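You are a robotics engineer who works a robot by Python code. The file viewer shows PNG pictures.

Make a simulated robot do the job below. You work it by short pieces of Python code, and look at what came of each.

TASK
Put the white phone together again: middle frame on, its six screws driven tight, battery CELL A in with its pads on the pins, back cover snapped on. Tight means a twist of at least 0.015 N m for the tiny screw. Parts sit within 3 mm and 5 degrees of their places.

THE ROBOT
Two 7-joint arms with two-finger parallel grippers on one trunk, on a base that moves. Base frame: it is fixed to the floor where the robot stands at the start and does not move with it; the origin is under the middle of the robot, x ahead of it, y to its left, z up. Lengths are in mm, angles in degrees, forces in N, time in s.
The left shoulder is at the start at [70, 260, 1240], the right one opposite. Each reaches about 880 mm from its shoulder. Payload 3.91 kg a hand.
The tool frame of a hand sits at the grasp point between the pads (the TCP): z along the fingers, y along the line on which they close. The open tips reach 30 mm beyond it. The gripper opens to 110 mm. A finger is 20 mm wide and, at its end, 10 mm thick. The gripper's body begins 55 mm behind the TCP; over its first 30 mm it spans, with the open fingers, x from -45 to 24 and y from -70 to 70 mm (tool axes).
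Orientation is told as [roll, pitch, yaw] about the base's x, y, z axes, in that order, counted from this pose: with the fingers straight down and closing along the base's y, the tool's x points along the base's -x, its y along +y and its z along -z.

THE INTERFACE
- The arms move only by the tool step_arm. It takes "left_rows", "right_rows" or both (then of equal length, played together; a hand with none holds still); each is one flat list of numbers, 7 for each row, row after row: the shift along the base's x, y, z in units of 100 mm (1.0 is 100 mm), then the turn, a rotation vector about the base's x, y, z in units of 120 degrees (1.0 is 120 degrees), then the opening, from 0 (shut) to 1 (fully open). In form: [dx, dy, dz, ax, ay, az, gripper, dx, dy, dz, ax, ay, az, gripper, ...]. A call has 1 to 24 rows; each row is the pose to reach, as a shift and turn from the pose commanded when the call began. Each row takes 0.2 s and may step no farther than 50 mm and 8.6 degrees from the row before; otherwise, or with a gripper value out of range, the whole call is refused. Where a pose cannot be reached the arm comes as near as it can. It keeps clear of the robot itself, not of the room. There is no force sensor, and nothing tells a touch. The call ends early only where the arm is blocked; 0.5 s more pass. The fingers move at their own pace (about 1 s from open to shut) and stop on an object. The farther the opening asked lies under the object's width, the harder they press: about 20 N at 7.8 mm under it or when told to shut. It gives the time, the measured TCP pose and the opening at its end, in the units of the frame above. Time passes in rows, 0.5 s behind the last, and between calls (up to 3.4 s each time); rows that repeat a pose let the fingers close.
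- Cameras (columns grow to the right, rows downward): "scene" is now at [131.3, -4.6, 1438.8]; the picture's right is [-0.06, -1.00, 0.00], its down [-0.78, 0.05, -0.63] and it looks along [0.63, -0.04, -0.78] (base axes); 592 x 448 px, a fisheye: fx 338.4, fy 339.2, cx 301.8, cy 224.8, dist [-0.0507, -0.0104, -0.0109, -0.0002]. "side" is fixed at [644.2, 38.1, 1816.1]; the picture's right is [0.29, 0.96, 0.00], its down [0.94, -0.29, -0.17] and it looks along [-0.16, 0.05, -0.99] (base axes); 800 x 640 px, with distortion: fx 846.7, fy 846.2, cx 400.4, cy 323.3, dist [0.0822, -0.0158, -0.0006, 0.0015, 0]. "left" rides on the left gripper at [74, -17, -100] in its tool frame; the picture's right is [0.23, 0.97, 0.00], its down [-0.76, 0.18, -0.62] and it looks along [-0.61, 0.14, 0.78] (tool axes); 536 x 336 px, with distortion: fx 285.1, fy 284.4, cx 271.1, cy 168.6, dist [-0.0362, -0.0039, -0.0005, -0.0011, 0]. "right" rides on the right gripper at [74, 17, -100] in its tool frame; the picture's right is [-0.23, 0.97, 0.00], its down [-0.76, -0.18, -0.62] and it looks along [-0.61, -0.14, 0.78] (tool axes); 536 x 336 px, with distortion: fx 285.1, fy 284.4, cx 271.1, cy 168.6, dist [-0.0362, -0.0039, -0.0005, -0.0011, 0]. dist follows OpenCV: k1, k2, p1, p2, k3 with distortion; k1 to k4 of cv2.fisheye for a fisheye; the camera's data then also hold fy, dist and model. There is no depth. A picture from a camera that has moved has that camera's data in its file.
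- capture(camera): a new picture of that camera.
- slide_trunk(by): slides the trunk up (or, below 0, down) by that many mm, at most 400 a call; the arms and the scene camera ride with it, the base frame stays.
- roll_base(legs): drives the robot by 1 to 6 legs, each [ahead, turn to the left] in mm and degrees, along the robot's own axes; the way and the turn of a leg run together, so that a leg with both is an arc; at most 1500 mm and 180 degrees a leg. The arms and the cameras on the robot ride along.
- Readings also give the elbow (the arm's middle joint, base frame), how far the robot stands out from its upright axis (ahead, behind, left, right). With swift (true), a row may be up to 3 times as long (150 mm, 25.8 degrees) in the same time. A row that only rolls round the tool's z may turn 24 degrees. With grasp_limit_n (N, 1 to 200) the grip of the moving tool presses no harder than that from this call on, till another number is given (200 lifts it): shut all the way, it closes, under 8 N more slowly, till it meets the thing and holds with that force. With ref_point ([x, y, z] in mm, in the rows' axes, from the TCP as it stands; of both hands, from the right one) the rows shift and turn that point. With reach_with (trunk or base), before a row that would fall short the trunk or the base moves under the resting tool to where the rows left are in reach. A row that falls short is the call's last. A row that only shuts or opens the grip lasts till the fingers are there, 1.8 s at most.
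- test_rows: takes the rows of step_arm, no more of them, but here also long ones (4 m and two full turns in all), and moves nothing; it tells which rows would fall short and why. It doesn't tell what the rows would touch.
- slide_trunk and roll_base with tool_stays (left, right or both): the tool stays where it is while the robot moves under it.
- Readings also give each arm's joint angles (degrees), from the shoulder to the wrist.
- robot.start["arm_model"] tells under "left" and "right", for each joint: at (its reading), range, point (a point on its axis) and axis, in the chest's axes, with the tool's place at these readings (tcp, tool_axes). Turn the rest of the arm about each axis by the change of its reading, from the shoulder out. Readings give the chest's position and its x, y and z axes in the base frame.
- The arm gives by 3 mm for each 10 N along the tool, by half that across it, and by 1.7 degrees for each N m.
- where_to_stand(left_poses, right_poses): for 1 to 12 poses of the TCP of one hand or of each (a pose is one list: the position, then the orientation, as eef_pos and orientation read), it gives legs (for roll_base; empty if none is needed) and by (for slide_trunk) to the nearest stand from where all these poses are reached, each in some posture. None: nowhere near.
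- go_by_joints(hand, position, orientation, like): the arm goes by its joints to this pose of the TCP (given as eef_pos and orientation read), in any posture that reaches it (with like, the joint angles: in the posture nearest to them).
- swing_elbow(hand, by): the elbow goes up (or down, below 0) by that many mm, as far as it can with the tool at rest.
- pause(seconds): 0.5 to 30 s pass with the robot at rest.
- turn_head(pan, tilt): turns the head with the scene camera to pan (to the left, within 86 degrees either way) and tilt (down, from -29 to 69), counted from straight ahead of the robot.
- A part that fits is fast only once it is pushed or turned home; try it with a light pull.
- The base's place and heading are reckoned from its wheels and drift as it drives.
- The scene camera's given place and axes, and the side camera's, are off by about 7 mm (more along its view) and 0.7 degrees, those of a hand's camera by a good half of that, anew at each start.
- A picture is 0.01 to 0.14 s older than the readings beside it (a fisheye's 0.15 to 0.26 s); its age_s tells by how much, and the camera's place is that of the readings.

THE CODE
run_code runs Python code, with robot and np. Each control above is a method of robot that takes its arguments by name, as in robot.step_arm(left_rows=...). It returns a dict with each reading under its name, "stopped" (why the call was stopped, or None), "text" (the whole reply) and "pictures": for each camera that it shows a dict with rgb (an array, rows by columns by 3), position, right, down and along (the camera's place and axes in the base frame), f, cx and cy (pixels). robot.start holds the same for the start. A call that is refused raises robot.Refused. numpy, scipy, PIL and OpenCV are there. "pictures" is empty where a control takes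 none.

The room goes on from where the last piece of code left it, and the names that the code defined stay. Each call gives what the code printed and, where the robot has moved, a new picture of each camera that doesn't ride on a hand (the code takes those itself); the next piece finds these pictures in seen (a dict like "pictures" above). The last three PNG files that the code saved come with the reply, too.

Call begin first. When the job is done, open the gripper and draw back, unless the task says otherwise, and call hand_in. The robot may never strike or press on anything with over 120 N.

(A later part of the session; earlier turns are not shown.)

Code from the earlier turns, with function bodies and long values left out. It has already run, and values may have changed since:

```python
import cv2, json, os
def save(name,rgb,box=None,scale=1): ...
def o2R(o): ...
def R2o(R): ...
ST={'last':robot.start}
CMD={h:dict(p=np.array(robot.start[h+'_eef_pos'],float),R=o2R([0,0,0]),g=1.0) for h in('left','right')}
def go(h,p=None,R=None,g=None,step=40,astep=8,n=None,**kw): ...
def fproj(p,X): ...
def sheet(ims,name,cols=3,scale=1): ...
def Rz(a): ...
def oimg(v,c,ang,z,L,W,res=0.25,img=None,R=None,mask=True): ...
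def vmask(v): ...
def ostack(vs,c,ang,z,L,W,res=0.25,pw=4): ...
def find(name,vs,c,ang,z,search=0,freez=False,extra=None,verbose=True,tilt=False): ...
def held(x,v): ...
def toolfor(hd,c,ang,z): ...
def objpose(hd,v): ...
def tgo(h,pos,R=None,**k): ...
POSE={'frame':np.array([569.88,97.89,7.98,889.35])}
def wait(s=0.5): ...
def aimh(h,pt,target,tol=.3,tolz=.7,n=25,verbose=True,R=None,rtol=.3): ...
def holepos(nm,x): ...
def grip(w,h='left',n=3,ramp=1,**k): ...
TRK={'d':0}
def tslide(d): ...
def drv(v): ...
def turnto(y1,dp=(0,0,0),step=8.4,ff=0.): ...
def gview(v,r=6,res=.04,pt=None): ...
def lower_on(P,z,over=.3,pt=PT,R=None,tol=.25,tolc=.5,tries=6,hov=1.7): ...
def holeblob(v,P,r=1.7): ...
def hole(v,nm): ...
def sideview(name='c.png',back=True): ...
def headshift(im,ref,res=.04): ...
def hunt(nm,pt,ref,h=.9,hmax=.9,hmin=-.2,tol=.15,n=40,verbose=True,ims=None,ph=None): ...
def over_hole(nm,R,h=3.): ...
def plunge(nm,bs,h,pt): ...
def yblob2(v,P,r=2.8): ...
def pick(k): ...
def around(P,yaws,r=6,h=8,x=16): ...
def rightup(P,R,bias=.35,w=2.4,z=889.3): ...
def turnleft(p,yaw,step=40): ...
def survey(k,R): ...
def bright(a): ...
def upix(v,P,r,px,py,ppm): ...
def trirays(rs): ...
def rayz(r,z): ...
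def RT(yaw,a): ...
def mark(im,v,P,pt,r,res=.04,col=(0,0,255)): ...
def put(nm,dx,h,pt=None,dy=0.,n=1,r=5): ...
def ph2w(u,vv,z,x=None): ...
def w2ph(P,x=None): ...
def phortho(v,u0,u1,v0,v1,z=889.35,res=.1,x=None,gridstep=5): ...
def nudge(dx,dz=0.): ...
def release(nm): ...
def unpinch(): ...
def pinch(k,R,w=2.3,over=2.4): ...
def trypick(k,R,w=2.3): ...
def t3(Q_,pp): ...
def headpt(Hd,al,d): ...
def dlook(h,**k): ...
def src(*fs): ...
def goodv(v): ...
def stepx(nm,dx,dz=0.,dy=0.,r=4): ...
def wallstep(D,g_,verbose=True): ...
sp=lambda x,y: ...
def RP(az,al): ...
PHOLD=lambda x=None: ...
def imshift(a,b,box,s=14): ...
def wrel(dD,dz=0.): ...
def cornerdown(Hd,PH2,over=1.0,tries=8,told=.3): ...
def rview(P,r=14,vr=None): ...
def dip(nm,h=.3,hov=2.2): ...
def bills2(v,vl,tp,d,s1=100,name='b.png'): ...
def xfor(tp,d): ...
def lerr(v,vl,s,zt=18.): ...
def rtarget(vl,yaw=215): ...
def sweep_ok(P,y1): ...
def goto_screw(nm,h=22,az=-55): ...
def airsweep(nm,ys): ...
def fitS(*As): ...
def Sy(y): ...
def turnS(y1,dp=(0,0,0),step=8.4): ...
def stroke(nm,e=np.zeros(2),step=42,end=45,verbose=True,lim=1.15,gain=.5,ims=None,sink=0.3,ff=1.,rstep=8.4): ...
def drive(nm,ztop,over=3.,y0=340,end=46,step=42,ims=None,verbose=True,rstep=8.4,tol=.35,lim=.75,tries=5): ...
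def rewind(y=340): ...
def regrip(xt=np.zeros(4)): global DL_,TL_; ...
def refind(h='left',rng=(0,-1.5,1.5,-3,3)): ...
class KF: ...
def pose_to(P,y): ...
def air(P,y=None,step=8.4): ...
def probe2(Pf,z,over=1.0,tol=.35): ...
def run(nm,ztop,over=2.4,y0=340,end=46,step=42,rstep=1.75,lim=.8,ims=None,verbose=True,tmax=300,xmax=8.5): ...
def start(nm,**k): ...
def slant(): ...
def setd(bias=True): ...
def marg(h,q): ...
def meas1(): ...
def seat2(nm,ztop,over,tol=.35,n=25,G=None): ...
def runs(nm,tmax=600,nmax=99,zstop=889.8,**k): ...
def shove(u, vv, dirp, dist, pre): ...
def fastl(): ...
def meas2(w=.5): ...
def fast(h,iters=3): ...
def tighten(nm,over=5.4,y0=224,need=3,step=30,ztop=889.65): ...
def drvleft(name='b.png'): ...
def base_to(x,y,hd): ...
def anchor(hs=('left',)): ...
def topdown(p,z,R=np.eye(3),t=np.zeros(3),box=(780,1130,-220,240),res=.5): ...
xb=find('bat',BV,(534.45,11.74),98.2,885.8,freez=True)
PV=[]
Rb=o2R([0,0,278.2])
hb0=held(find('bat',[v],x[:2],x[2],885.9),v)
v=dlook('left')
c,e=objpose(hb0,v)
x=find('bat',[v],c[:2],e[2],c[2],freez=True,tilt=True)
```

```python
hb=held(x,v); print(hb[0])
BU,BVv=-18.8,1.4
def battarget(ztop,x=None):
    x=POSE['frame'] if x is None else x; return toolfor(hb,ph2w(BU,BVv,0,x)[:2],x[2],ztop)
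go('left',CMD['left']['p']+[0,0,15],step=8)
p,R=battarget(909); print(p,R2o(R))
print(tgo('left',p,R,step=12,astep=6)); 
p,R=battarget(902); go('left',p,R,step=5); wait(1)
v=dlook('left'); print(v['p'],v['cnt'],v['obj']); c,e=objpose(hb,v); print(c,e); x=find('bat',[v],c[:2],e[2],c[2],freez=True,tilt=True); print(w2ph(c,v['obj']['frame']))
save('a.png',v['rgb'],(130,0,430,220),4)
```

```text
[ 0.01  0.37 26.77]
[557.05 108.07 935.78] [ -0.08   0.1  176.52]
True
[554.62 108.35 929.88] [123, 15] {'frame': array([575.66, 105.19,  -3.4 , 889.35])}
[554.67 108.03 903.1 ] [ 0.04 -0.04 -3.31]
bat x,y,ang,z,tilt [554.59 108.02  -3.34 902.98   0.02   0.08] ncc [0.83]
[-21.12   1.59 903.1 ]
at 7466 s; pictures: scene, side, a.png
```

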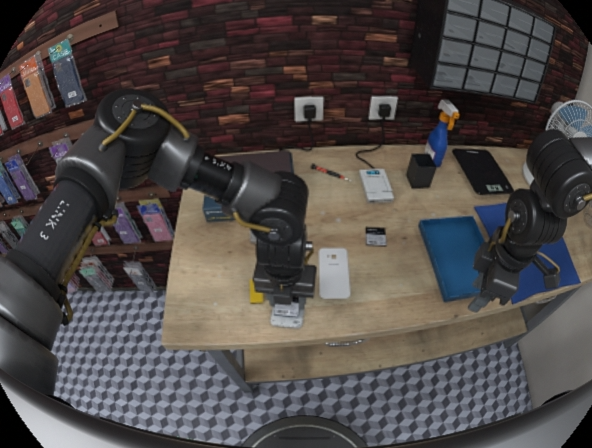

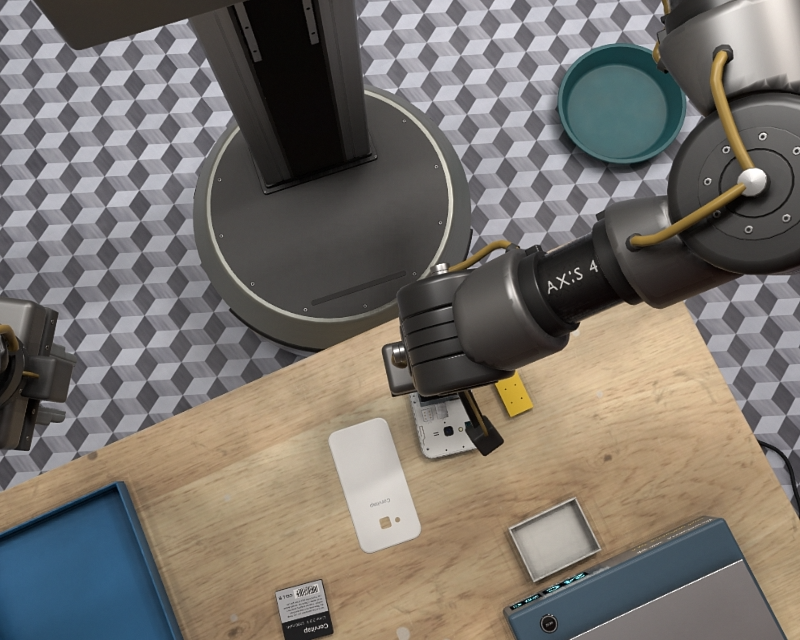

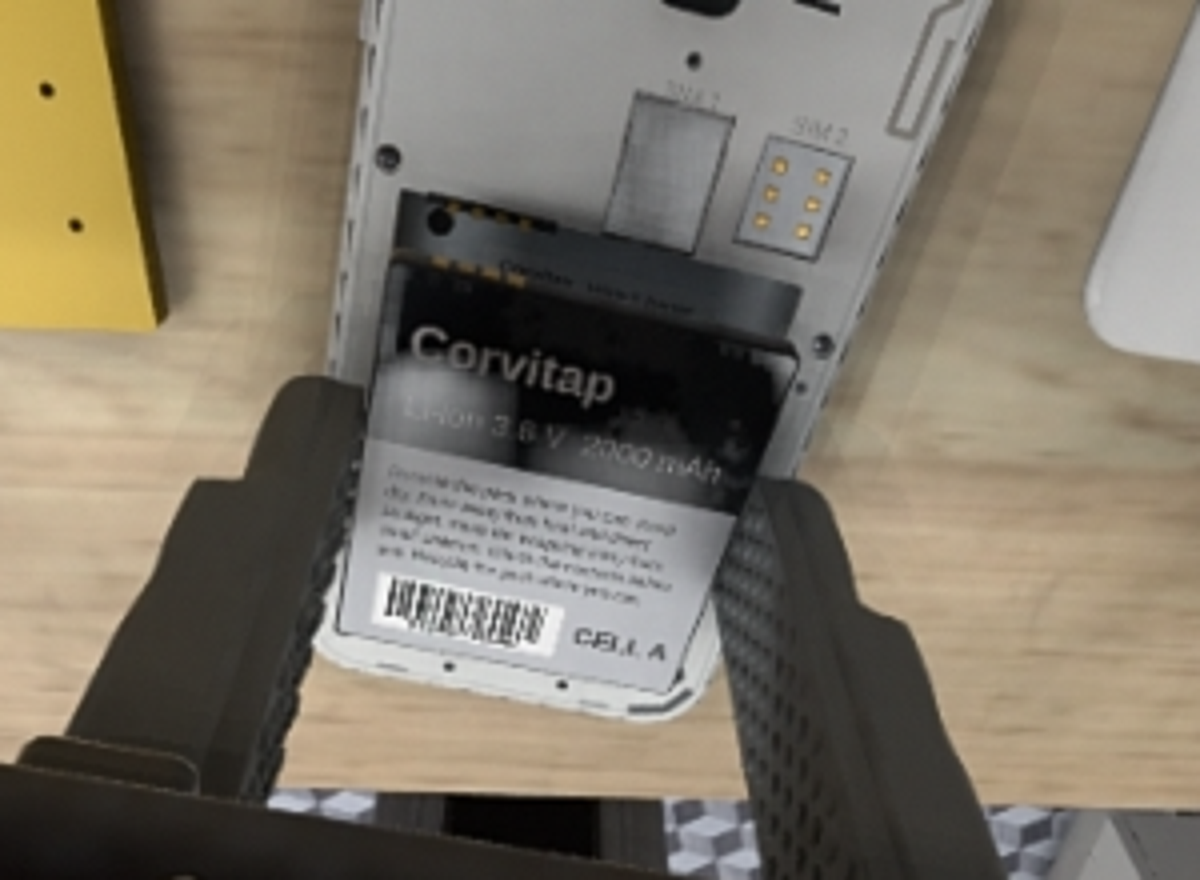

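```python
hb=(np.array([0.03,0.37,26.75]),hb[1])
p,R=battarget(895.4)
v,t=aimh('left',hb[0],ph2w(BU,BVv,895.4),R=R,tol=.25,tolz=.6,n=25,rtol=.25)
print(v['cnt'],v['obj']); c,e=objpose(hb,v); print(w2ph(c),e); x=find('bat',[v],c[:2],e[2],c[2],freez=True,tilt=True)
save('a.png',v['rgb'],(130,0,430,220),4)
```

```text
aim left 3 [557.17 107.61 894.87] err [-0.08  0.13  0.53] [-0.05  0.04 -0.18]
[107, 19] {'frame': array([575.62, 105.23,  -3.45, 889.35])}
[-18.71   1.28 894.87] [ 0.05 -0.04 -3.32]
bat x,y,ang,z,tilt [557.05 107.61  -3.34 894.69  -0.01   0.09] ncc [0.83]
at 7470 s; pictures: scene, side, a.png
```

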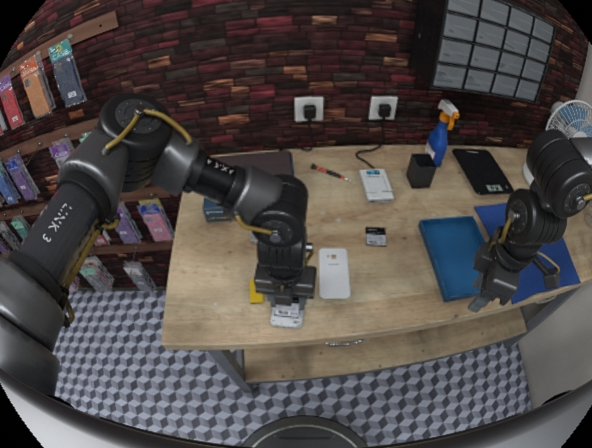

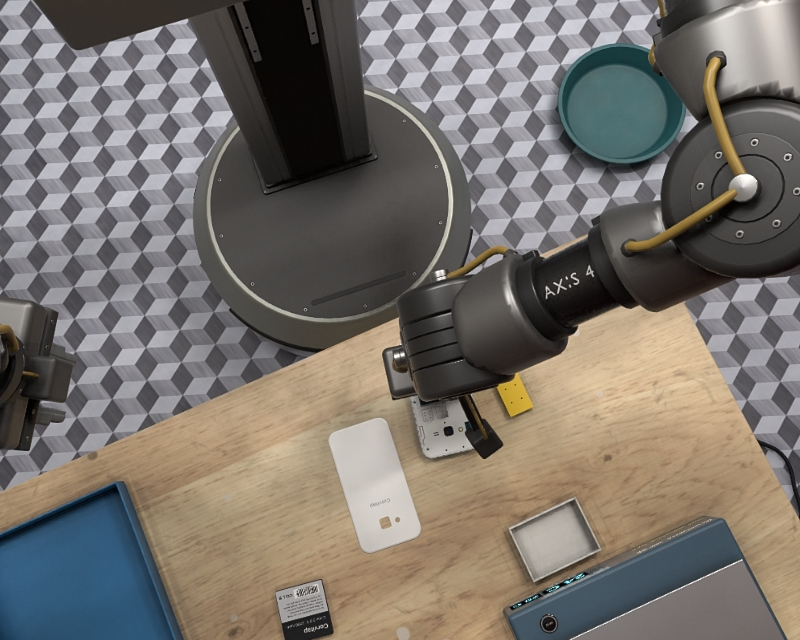

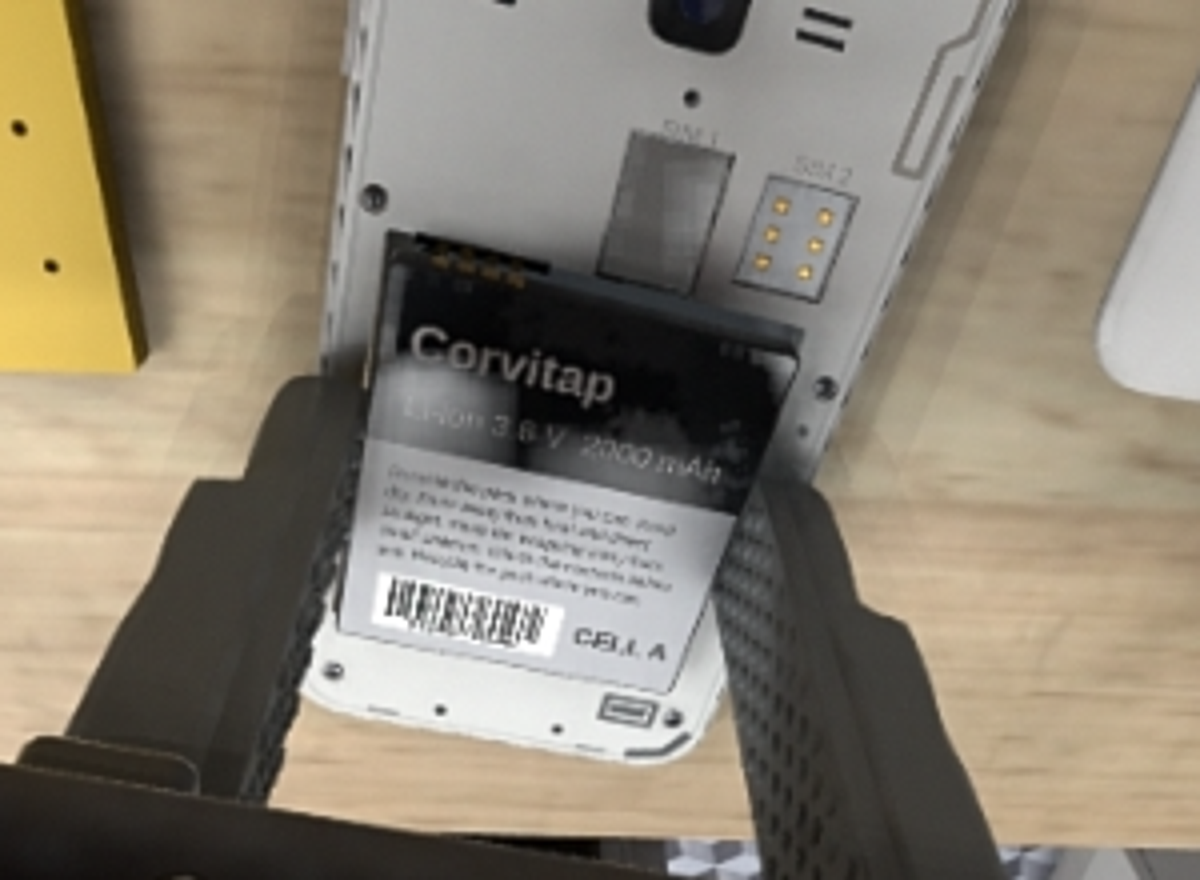

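```python
def batnow():
    v=dlook('left'); c,e=objpose(hb,v); x=find('bat',[v],c[:2],e[2],c[2],freez=True,tilt=True,verbose=False)
    print('pred',w2ph(c),'seen',w2ph([x[0],x[1],x[3]]),x[2],x[4:],'tip z',round(v['p'][2]-28.95,2),'phone',v['obj']['frame'][:3],v['cnt']); return v
wait(2); v=batnow()
c,e=objpose(hb,v); q=w2ph(c)
if abs(q[0]-BU)<.4 and abs(q[1]-BVv)<.5:
    tslide(-1.2); wait(.6); v=batnow()
    tslide(-(v['p'][2]-28.95-890.15)); wait(.6); v=batnow()
save('a.png',v['rgb'],(130,0,430,220),4)
```

```text
pred [-18.72   1.31 894.86] seen [-18.85   1.3  894.67] -3.3362170962638245 [-0.02  0.11] tip z 892.66 phone [575.62 105.23  -3.44] [105, 19]
pred [-18.57   1.2  893.57] seen [-18.7    1.19 893.37] -3.341333683018131 [-0.01  0.12] tip z 891.37 phone [575.61 105.25  -3.43] [104, 20]
pred [-18.32   1.13 892.31] seen [-18.47   1.11 892.09] -3.337455017223269 [-0.04  0.17] tip z 890.12 phone [575.67 105.29  -3.48] [100, 20]
at 7474 s; pictures: scene, side, a.png
```

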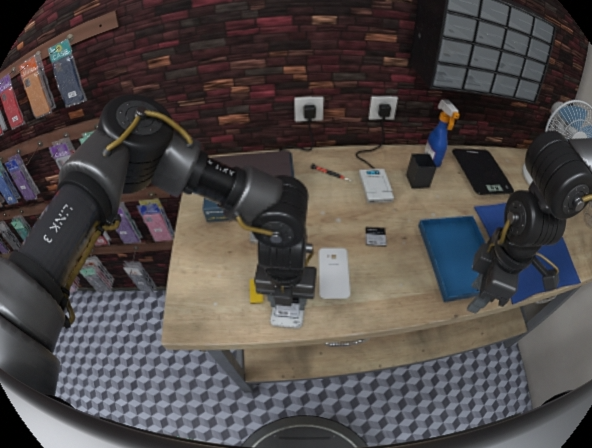

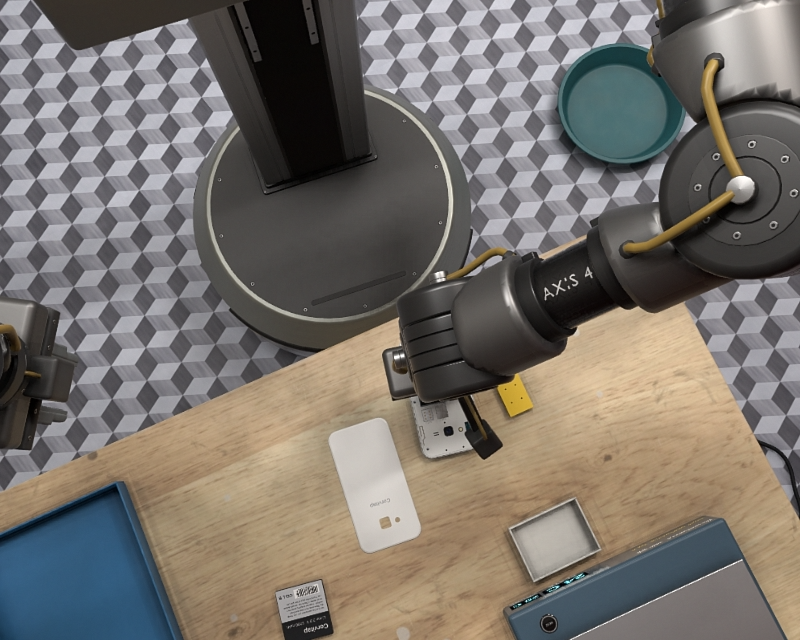

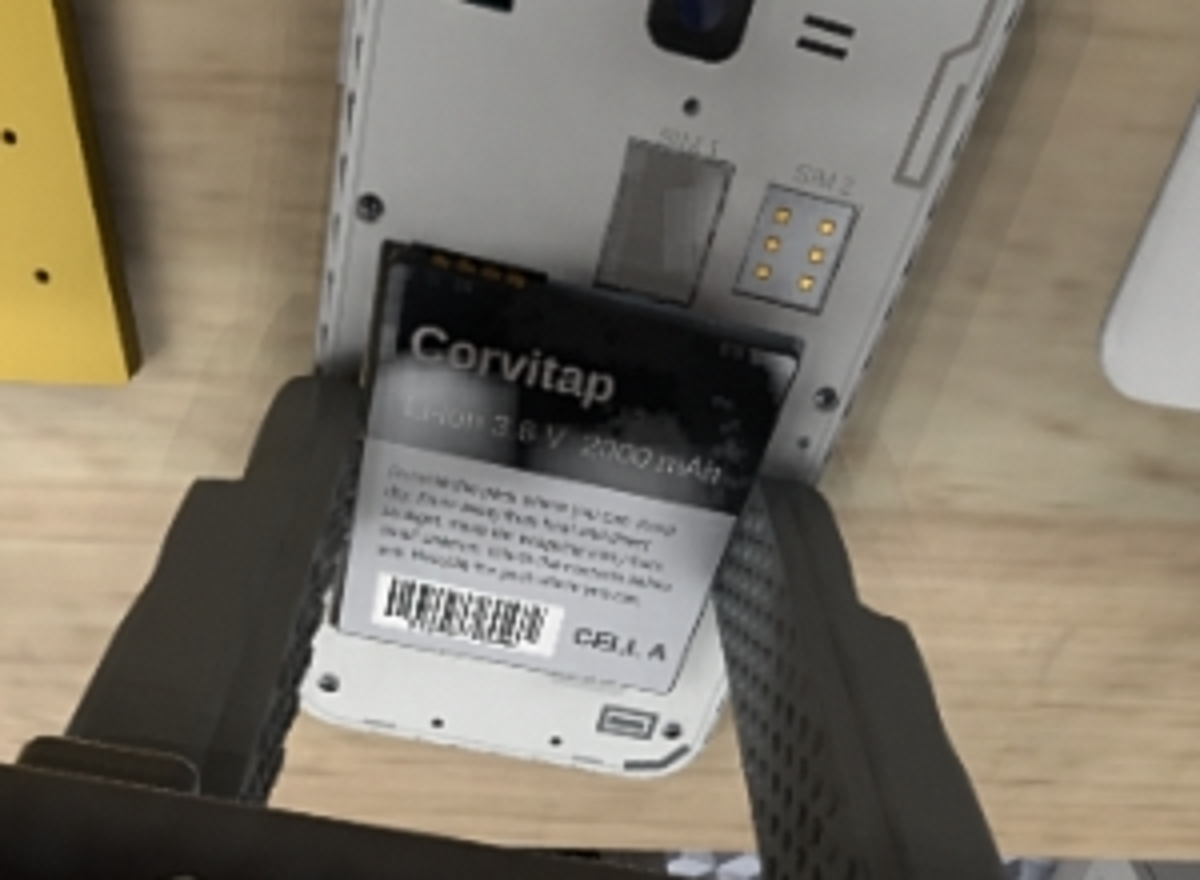

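```python
print(grip(55,'left',n=4)); wait(.6)
def batsee(zg=889):
    v=dlook('left'); c=ph2w(BU,BVv,zg,v['obj']['frame']); x=find('bat',[v],c[:2],v['obj']['frame'][2],zg,freez=True,tilt=True,verbose=False)
    print('bat',w2ph([x[0],x[1],x[3]],v['obj']['frame']),round(x[2]-v['obj']['frame'][2],2),x[4:],'tip z',round(v['p'][2]-28.95,2),'phone',v['obj']['frame'][:3],v['cnt']); return v
v=batsee(890)
tslide(-TRK['d']); tslide(8); wait(.6); v=batsee(890); tslide(-8) if False else None
save('a.png',v['rgb'],(130,0,430,220),4); print(TRK)
```

```text
55.4
bat [-18.1    1.84 888.62] 0.16 [-0.06  0.26] tip z 889.99 phone [575.65 105.31  -3.5 ] [100, 26]
bat [-18.1    1.83 888.64] 0.14 [-0.14  0.04] tip z 900.39 phone [575.68 105.29  -3.5 ] [120, 25]
{'d': np.float64(8.0)}
at 7478 s; pictures: scene, side, a.png
```

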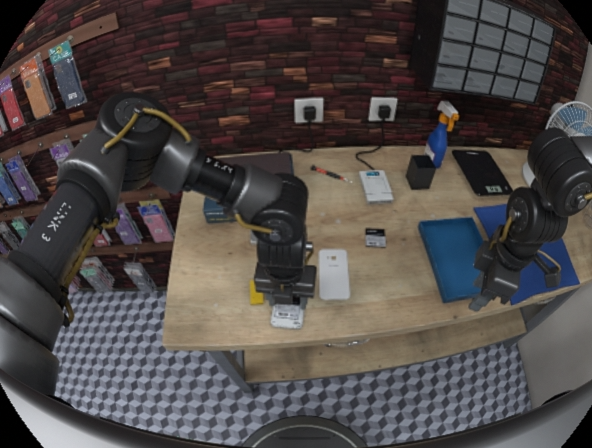

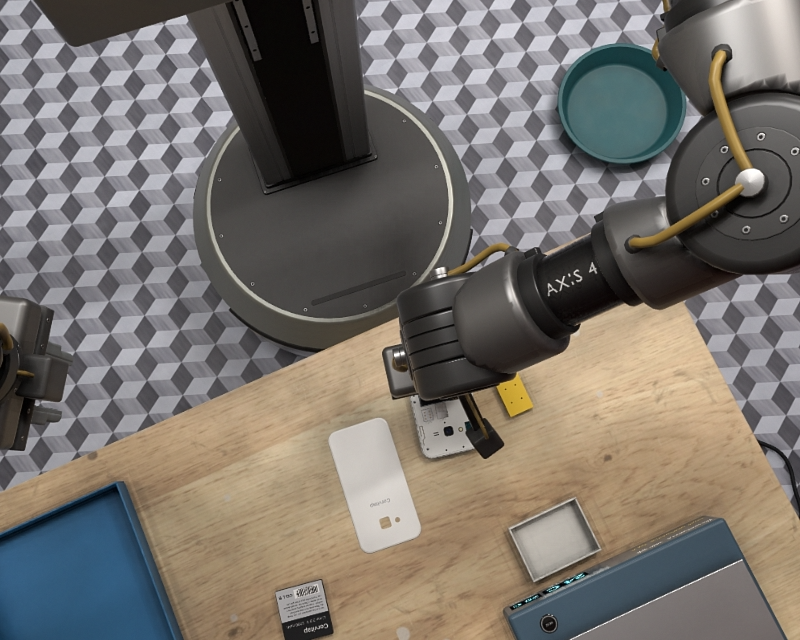

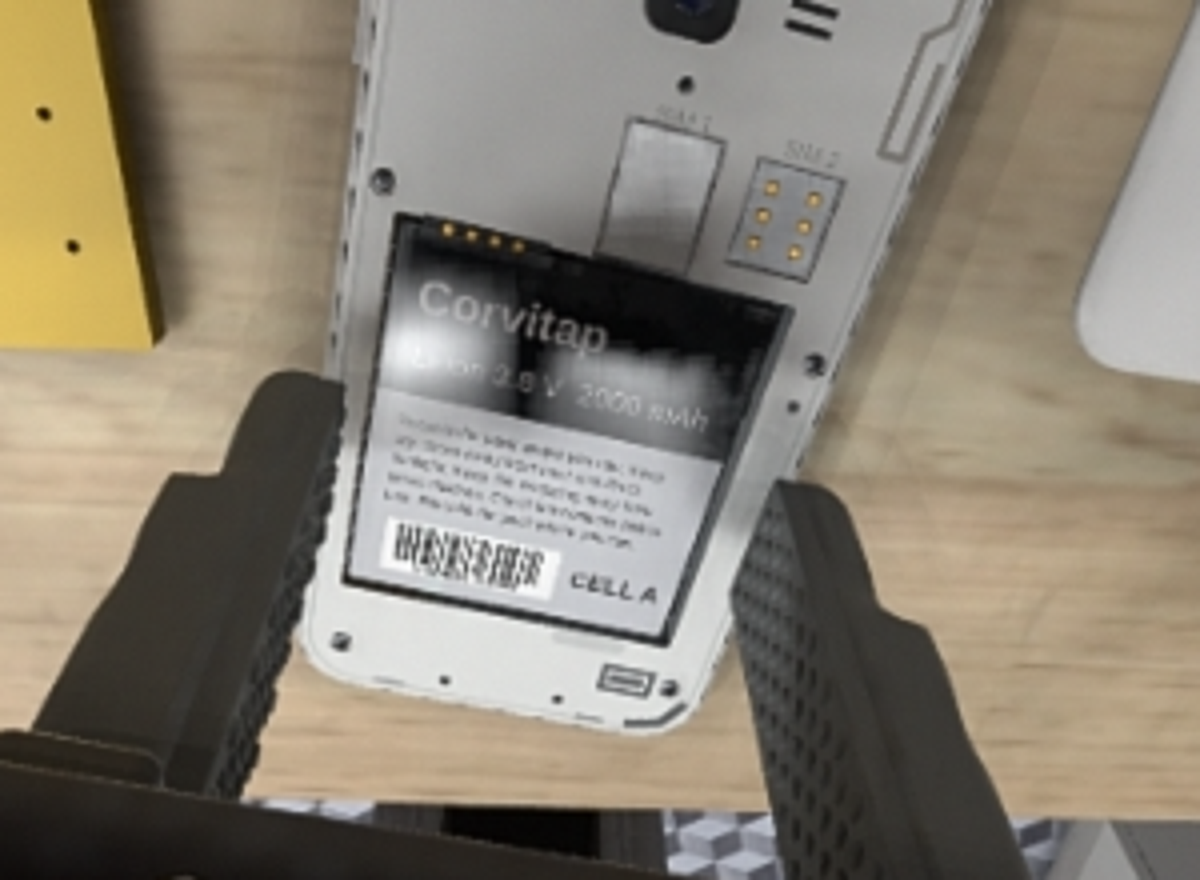

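```python
go('left',CMD['left']['p']+[0,0,8]); tslide(-TRK['d']); print(grip(14,'left',n=5,grasp_limit_n=200))
Rp=o2R([0,0,180+POSE['frame'][2]])
v,t=aimh('left',[0,0,28.95],ph2w(-18.1,1.8,891.5),R=Rp,tol=.8,tolz=.8,n=10)
z0=t[2]
for d in [-(z0-889.2),-1.5,-1.5,-1.5]:
    tslide(d); wait(.6); v=dlook('left'); print(round(z0+TRK['d'],2),'tip',w2ph(v['p']+v['R']@[0,0,28.95]),v['obj']['frame'][:3],v['cnt'])
save('a.png',v['rgb'],(130,0,430,220),4)
wait(1); tslide(-TRK['d']); wait(.6)
go('left',CMD['left']['p']+[0,0,10],g=70/110); wait(1); v=batsee(); save('b.png',v['rgb'],(130,0,430,220),4)
```

```text
14.0
aim left 1 [558.25 107.95 891.18] err [-0.44  0.14  0.32] [-0.13  0.1  -0.21]
889.2 tip [-17.88   1.35 889.36] [575.9  105.38  -3.47] [115, 18]
887.7 tip [-17.72   1.56 889.29] [576.01 105.46  -3.41] [116, 18]
886.2 tip [-17.64   1.52 889.3 ] [576.08 105.43  -3.41] [116, 18]
884.7 tip [-17.58   1.47 889.28] [576.14 105.39  -3.39] [114, 18]
bat [-18.57   1.29 888.6 ] 0.08 [-0.2   0.18] tip z 900.35 phone [576.28 105.65  -3.42] [111, 32]
at 7493 s; pictures: scene, side, a.png, b.png
```

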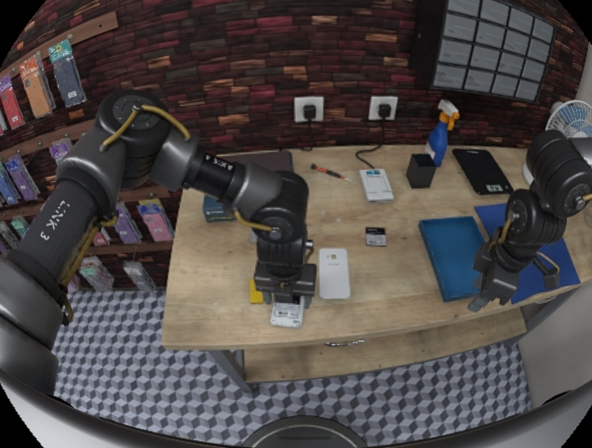

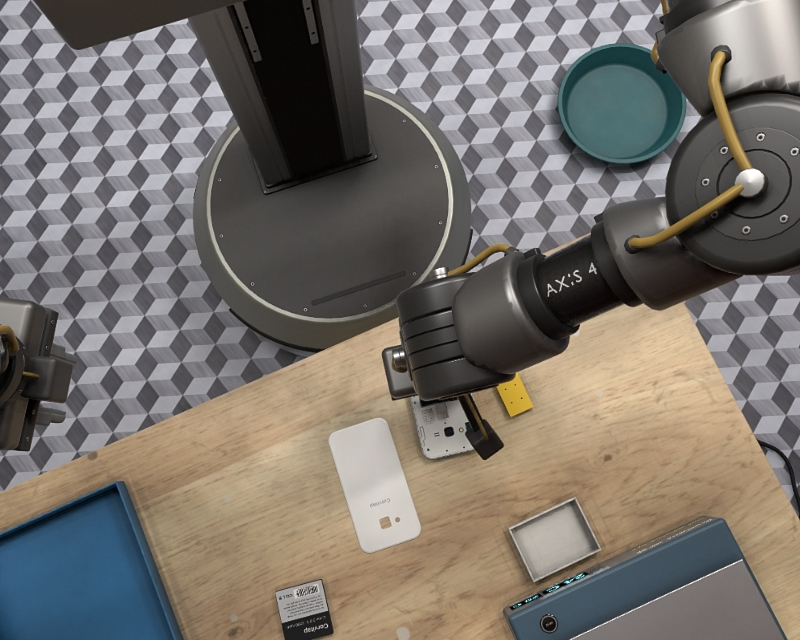

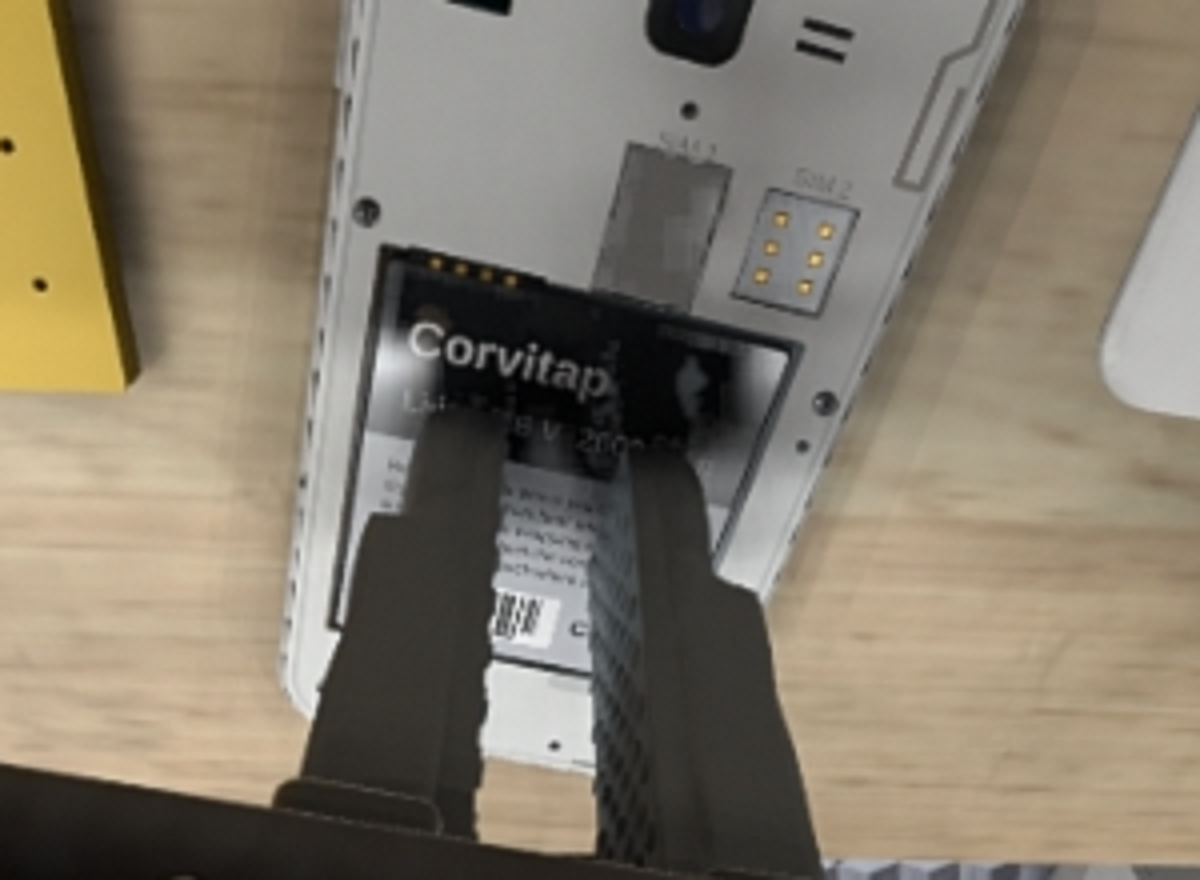

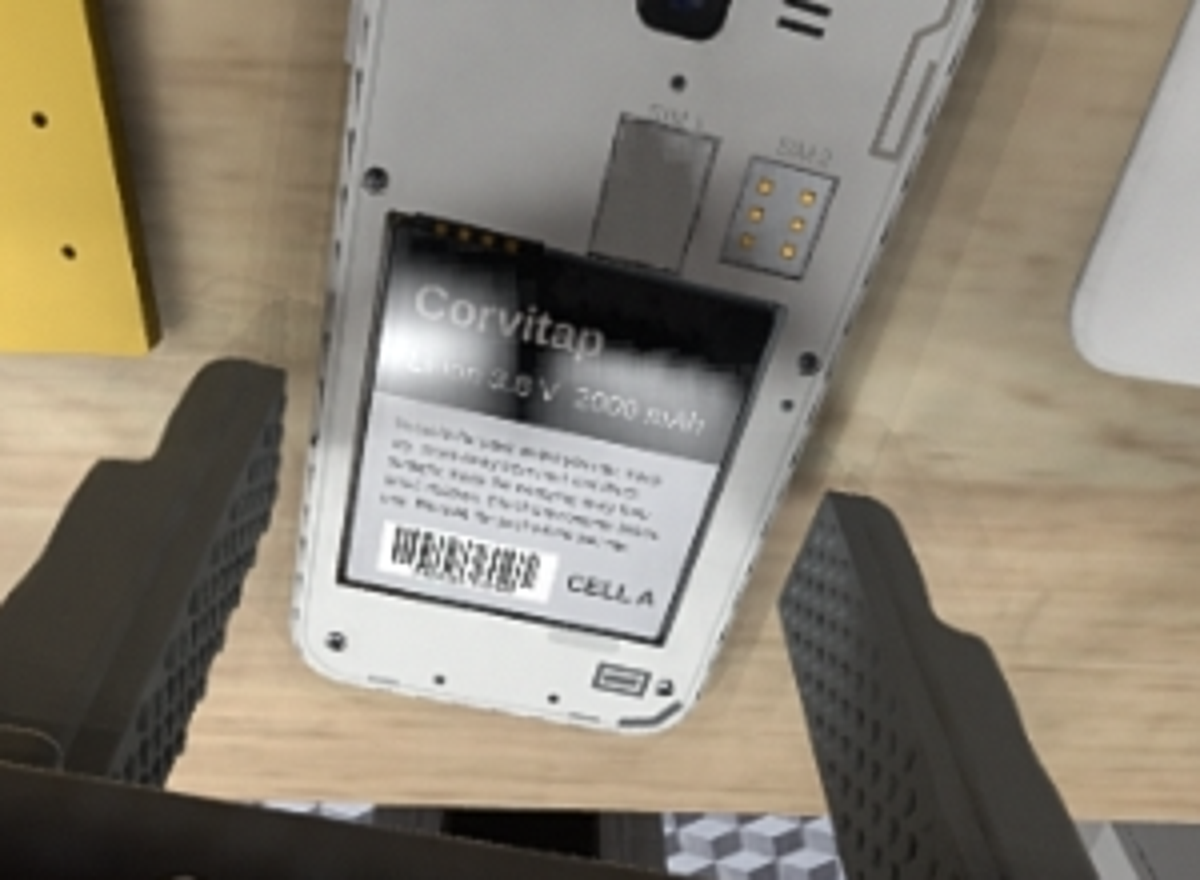

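```python
POSE['frame']=v['obj']['frame'].copy()
print(grip(14,'left',n=5))
v,t=aimh('left',[0,0,28.95],ph2w(-18.5,1.3,891.3),R=Rp,tol=.8,tolz=.8,n=10)
tslide(-(t[2]-888.3)); wait(.6); v=dlook('left'); print('tip',w2ph(v['p']+v['R']@[0,0,28.95]),v['obj']['frame'][:3],v['cnt'])
for i in range(2):
    go('left',CMD['left']['p']+[-1.5,-1.5,0],n=3); wait(.6); v=refind('left'); print('tip',w2ph(v['p']+v['R']@[0,0,28.95]))
tslide(-TRK['d']); wait(.6)
go('left',CMD['left']['p']+[0,0,10]);grip(70); wait(1); refind('left'); v=batsee(); save('b.png',v['rgb'],(130,0,430,220),4)
```

```text
13.4
aim left 1 [557.47 107.49 891.88] err [ 0.42  0.56 -0.58] [-0.13  0.15 -0.18]
tip [-19.09   0.61 889.32] [576.21 105.5   -3.46] [111, 16]
refind [575.98 104.6   -3.43 889.35] [112, 16]
tip [-19.12   0.28 889.32]
refind [575.   103.69  -3.2  889.35] [110, 15]
tip [-19.22   0.3  889.32]
refind [574.59 103.69  -3.35 889.35] [111, 28]
bat [-18.61   1.29 888.73] 0.1 [-0.04  0.37] tip z 900.25 phone [574.59 103.69  -3.36] [113, 28]
at 7505 s; pictures: scene, side, b.png
```

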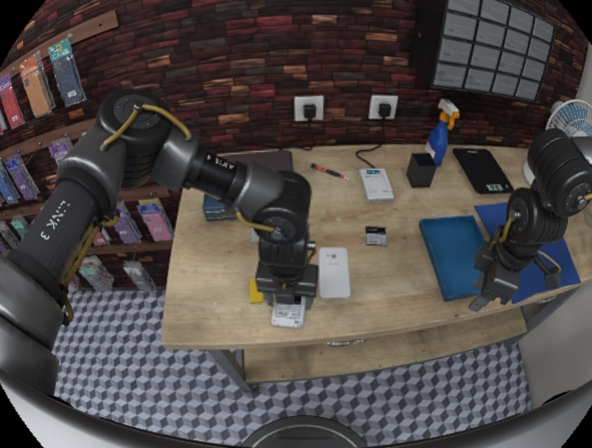

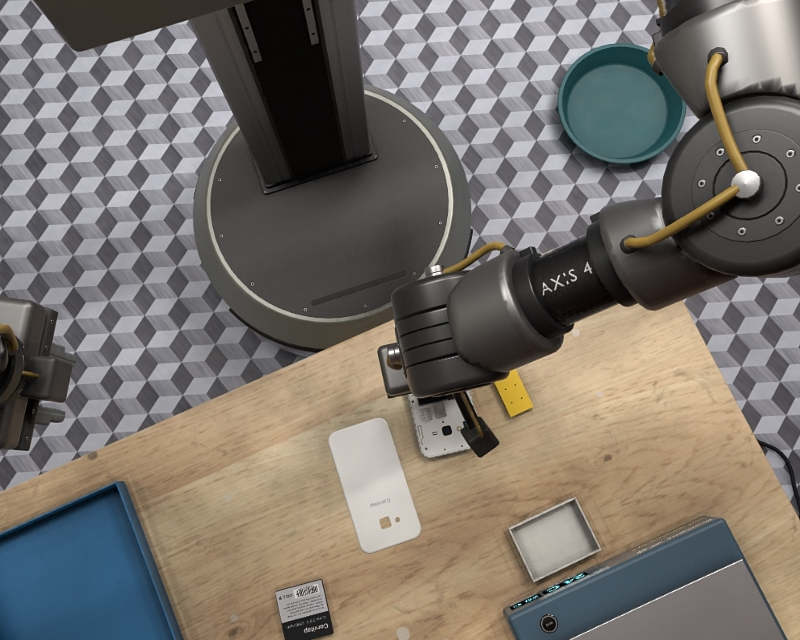

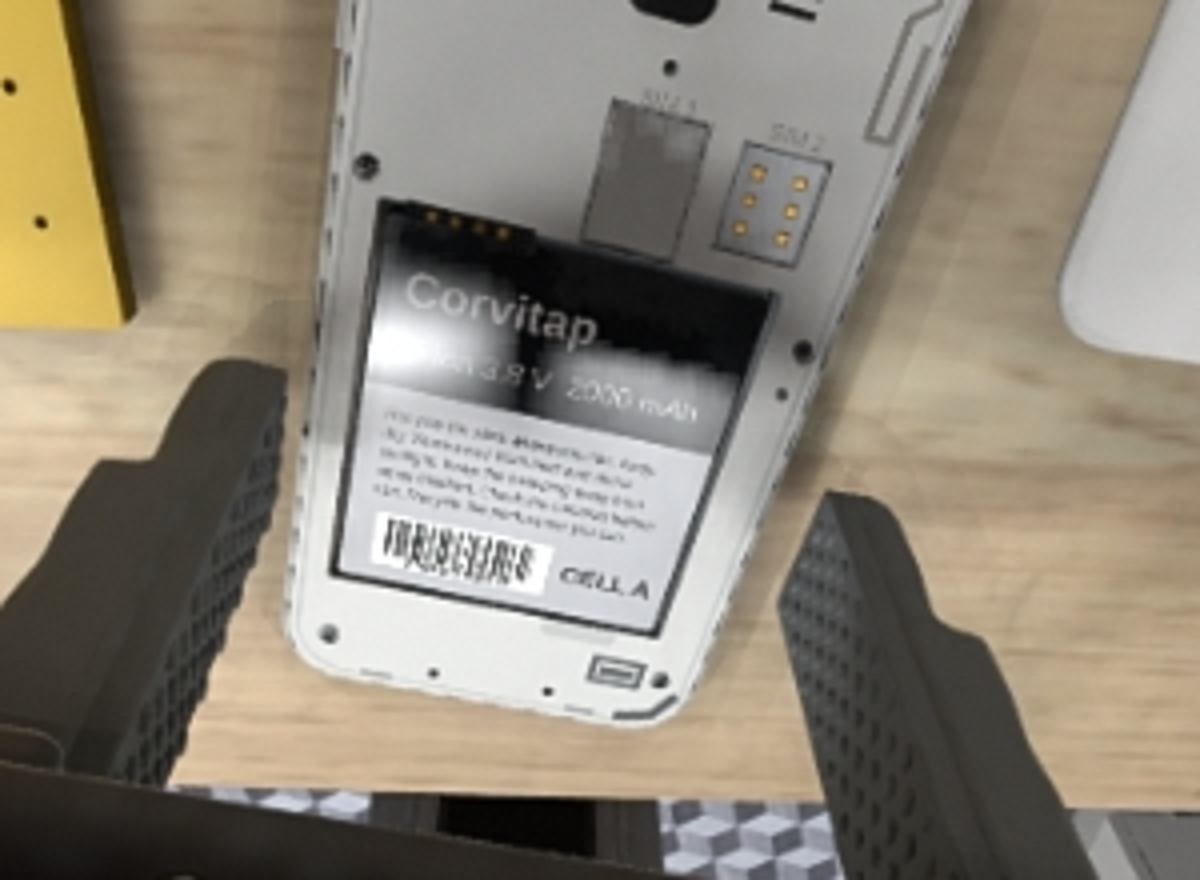

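```python
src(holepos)
FV=[]
for (u,vv),yaw in [((-60,0),176.5),((-10,0),176.5),((20,0),176.5)]:
    tgo('left',ph2w(u-25,vv,935),[0,0,yaw],g=100/110); wait(.8); v=dlook('left'); FV.append(v)
POSE['frame']=np.mean([v['obj']['frame'] for v in FV[1:]],0)
im=ostack(FV,POSE['frame'][:2],POSE['frame'][2],889.35,150,84,res=.12); save('a.png',np.rot90(im,-1))
KV=[]
tgo('left',(600,50,945),[0,0,182])
for p,yaw in [((600,7,925),182),((640,7,925),182),((680,7,925),182),((650,20,925),135),((650,30,925),92)]:
    tgo('left',p,[0,0,yaw],g=1); wait(.8); v=dlook('left'); print(v['p'],R2o(v['R']),v['cnt']); KV.append(v)
im=ostack(KV,(648,7),2,883,150,84,res=.12); save('b.png',np.rot90(im,-1)); save('c.png',KV[1]['rgb'],None,2)
```

```text
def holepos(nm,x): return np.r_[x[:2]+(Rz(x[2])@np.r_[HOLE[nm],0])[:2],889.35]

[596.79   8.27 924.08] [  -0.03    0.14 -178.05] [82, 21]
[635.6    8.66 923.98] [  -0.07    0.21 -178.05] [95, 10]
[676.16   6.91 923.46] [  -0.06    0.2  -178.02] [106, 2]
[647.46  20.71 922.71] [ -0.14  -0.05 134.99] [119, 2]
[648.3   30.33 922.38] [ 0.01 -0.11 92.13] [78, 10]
at 7521 s; pictures: scene, side, a.png, b.png, c.png
```

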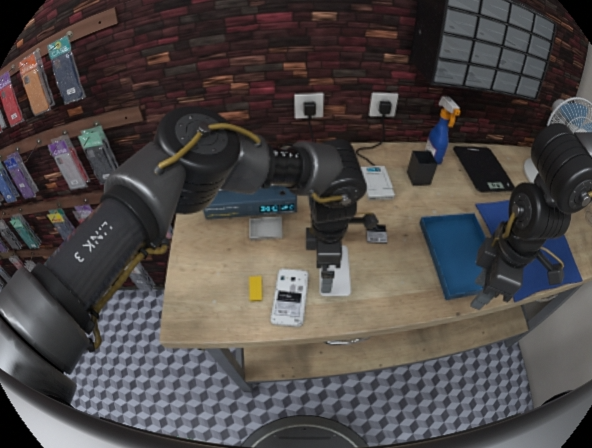

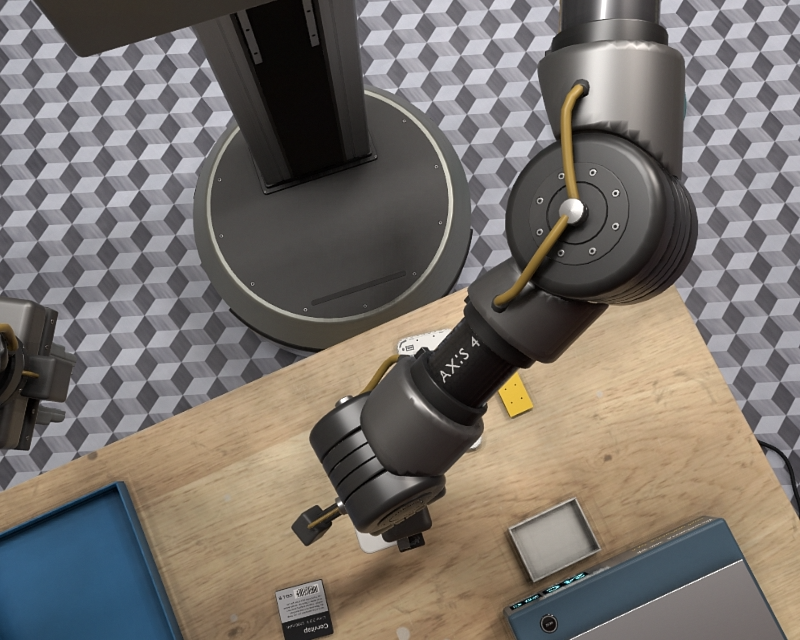

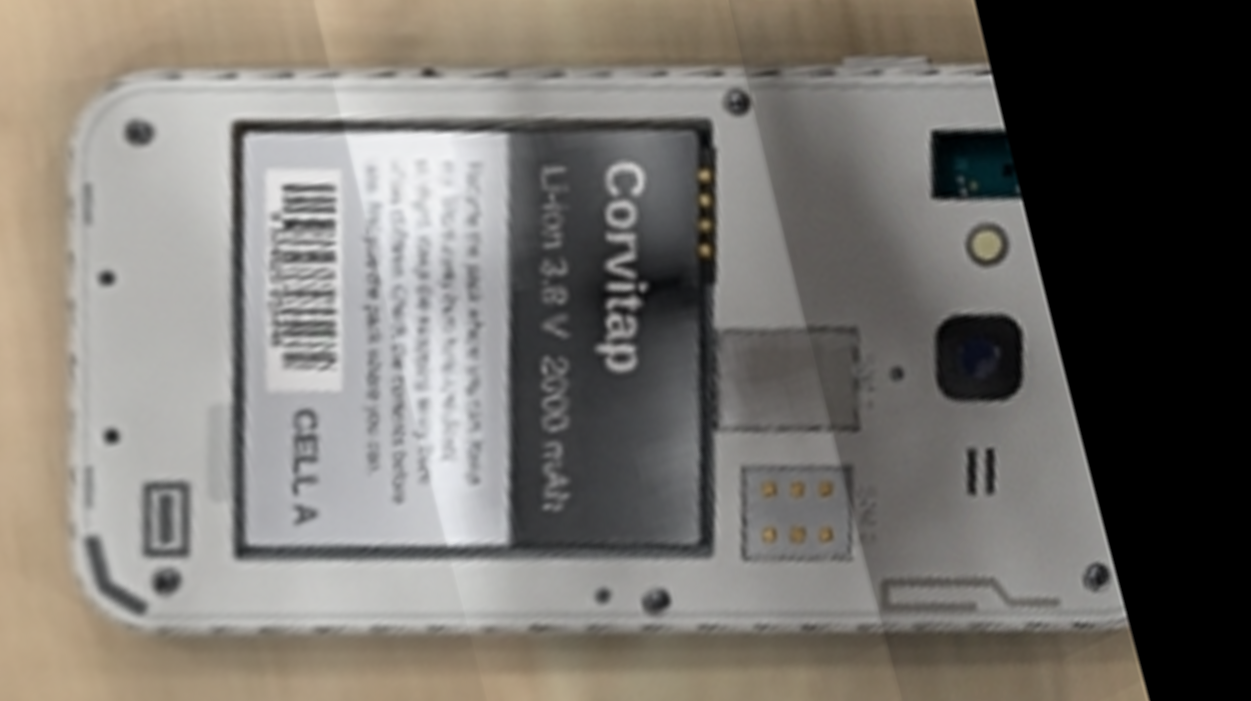

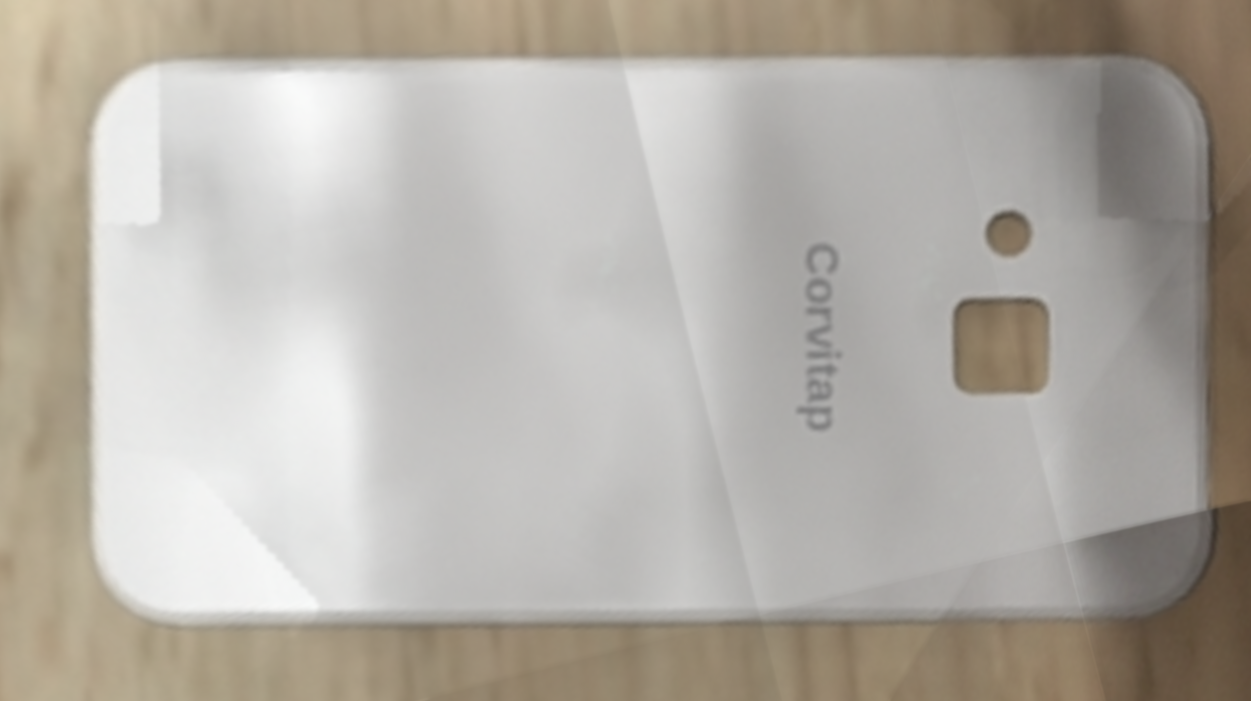

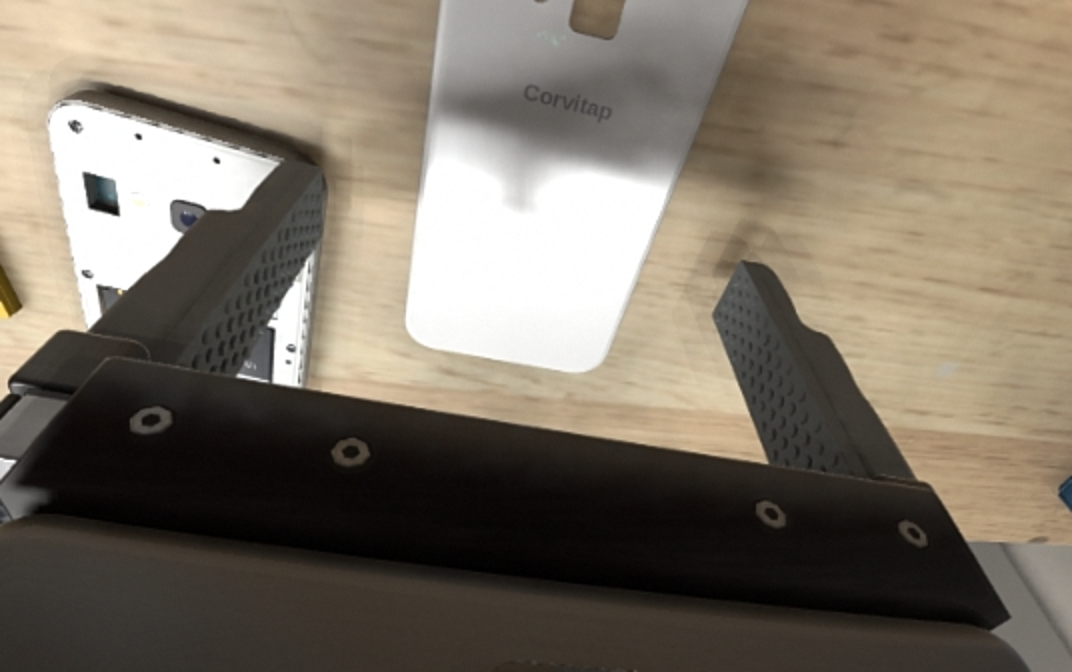

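```python
from scipy.optimize import least_squares
from scipy.ndimage import map_coordinates
def rrect(L,W,r,step=2.,c=(0,0)):
    P=[];N=[]
    for s in np.arange(-L/2+r,L/2-r+1e-6,step):
        for sg in(1,-1): P.append([s,sg*W/2]);N.append([0,sg])
    for s in np.arange(-W/2+r,W/2-r+1e-6,step):
        for sg in(1,-1): P.append([sg*L/2,s]);N.append([sg,0])
    return np.array(P)+c,np.array(N,float)
def edges(v,x,P,N,z,rng=2.5,sign=-1):
    R=Rz(x[2]); ts=np.arange(-rng,rng+.01,.1); g=v['rgb'][...,2].astype(np.float32); m=cv2.erode(vmask(v),np.ones((9,9),np.uint8)); out=[]
    for p,n in zip(P,N):
        tn=np.array([-n[1],n[0]]);Q=p+ts[:,None,None]*n+np.linspace(-1,1,5)[None,:,None]*tn
        W=np.c_[Q.reshape(-1,2),np.zeros(Q.size//2)]@R.T+[x[0],x[1],z];uv=fproj(v,W)
        if uv.min()<3 or uv[:,0].max()>532 or uv[:,1].max()>332 or m[uv[:,1].astype(int),uv[:,0].astype(int)].min()==0: out.append(np.nan);continue
        pr=map_coordinates(g,[uv[:,1],uv[:,0]],order=3).reshape(len(ts),5).mean(1);d=np.convolve(np.gradient(pr)*sign,np.ones(5)/5,'same');k=d[3:-3].argmax()+3
        out.append(ts[k]+.1*(d[k-1]-d[k+1])/(2*(d[k-1]-2*d[k]+d[k+1])-1e-9))
    return np.array(out)
xc=np.array([651.05,8.1,2.3]); P,N=rrect(134.9,68,12)
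for v in KV:
    e=edges(v,xc,P,N,882.6); s=''
    for nm,n in [('+v',(0,1)),('-v',(0,-1)),('+u',(1,0)),('-u',(-1,0))]:
        k=(N==n).all(1)&np.isfinite(e)
        if k.sum()>4:
            a=P[k,0 if n[0]==0 else 1]; f=least_squares(lambda q:q[0]+q[1]*a-e[k],[0,0],loss='cauchy',f_scale=.1).x; s+=' %s %.2f (%.2f°,n%d)'%(nm,f[0],np.degrees(f[1]),k.sum())
    print(w2ph(v['position'],np.r_[xc,0]).round(0),s)
sheet([np.rot90(oimg(v,xc[:2]+(Rz(xc[2])@[40,0,0])[:2],xc[2],883,64,76,res=.12)[0],-1) for v in KV[1:]],'a.png',2)
```

```text
[  21.   18. 1030.]  +v 0.12 (0.01°,n25) -v -0.34 (1.85°,n33) -u -0.06 (0.04°,n23)
[  60.   17. 1030.]  +v 0.19 (-0.09°,n45) -v -0.60 (0.12°,n53) -u -0.14 (0.12°,n23)
[ 101.   13. 1029.]  +v 0.23 (-0.11°,n47) -v -1.02 (-0.96°,n47) +u -0.40 (-0.02°,n23)
[  60.  -32. 1028.]  +v 0.17 (-0.00°,n56) -v -0.48 (0.01°,n33) -u -0.13 (0.01°,n15)
[  14.  -54. 1028.]  +v 0.04 (0.09°,n53) -v -0.38 (-0.01°,n24) +u -0.75 (0.31°,n14) -u 0.02 (0.01°,n17)
at 7521 s; pictures: a.png
```

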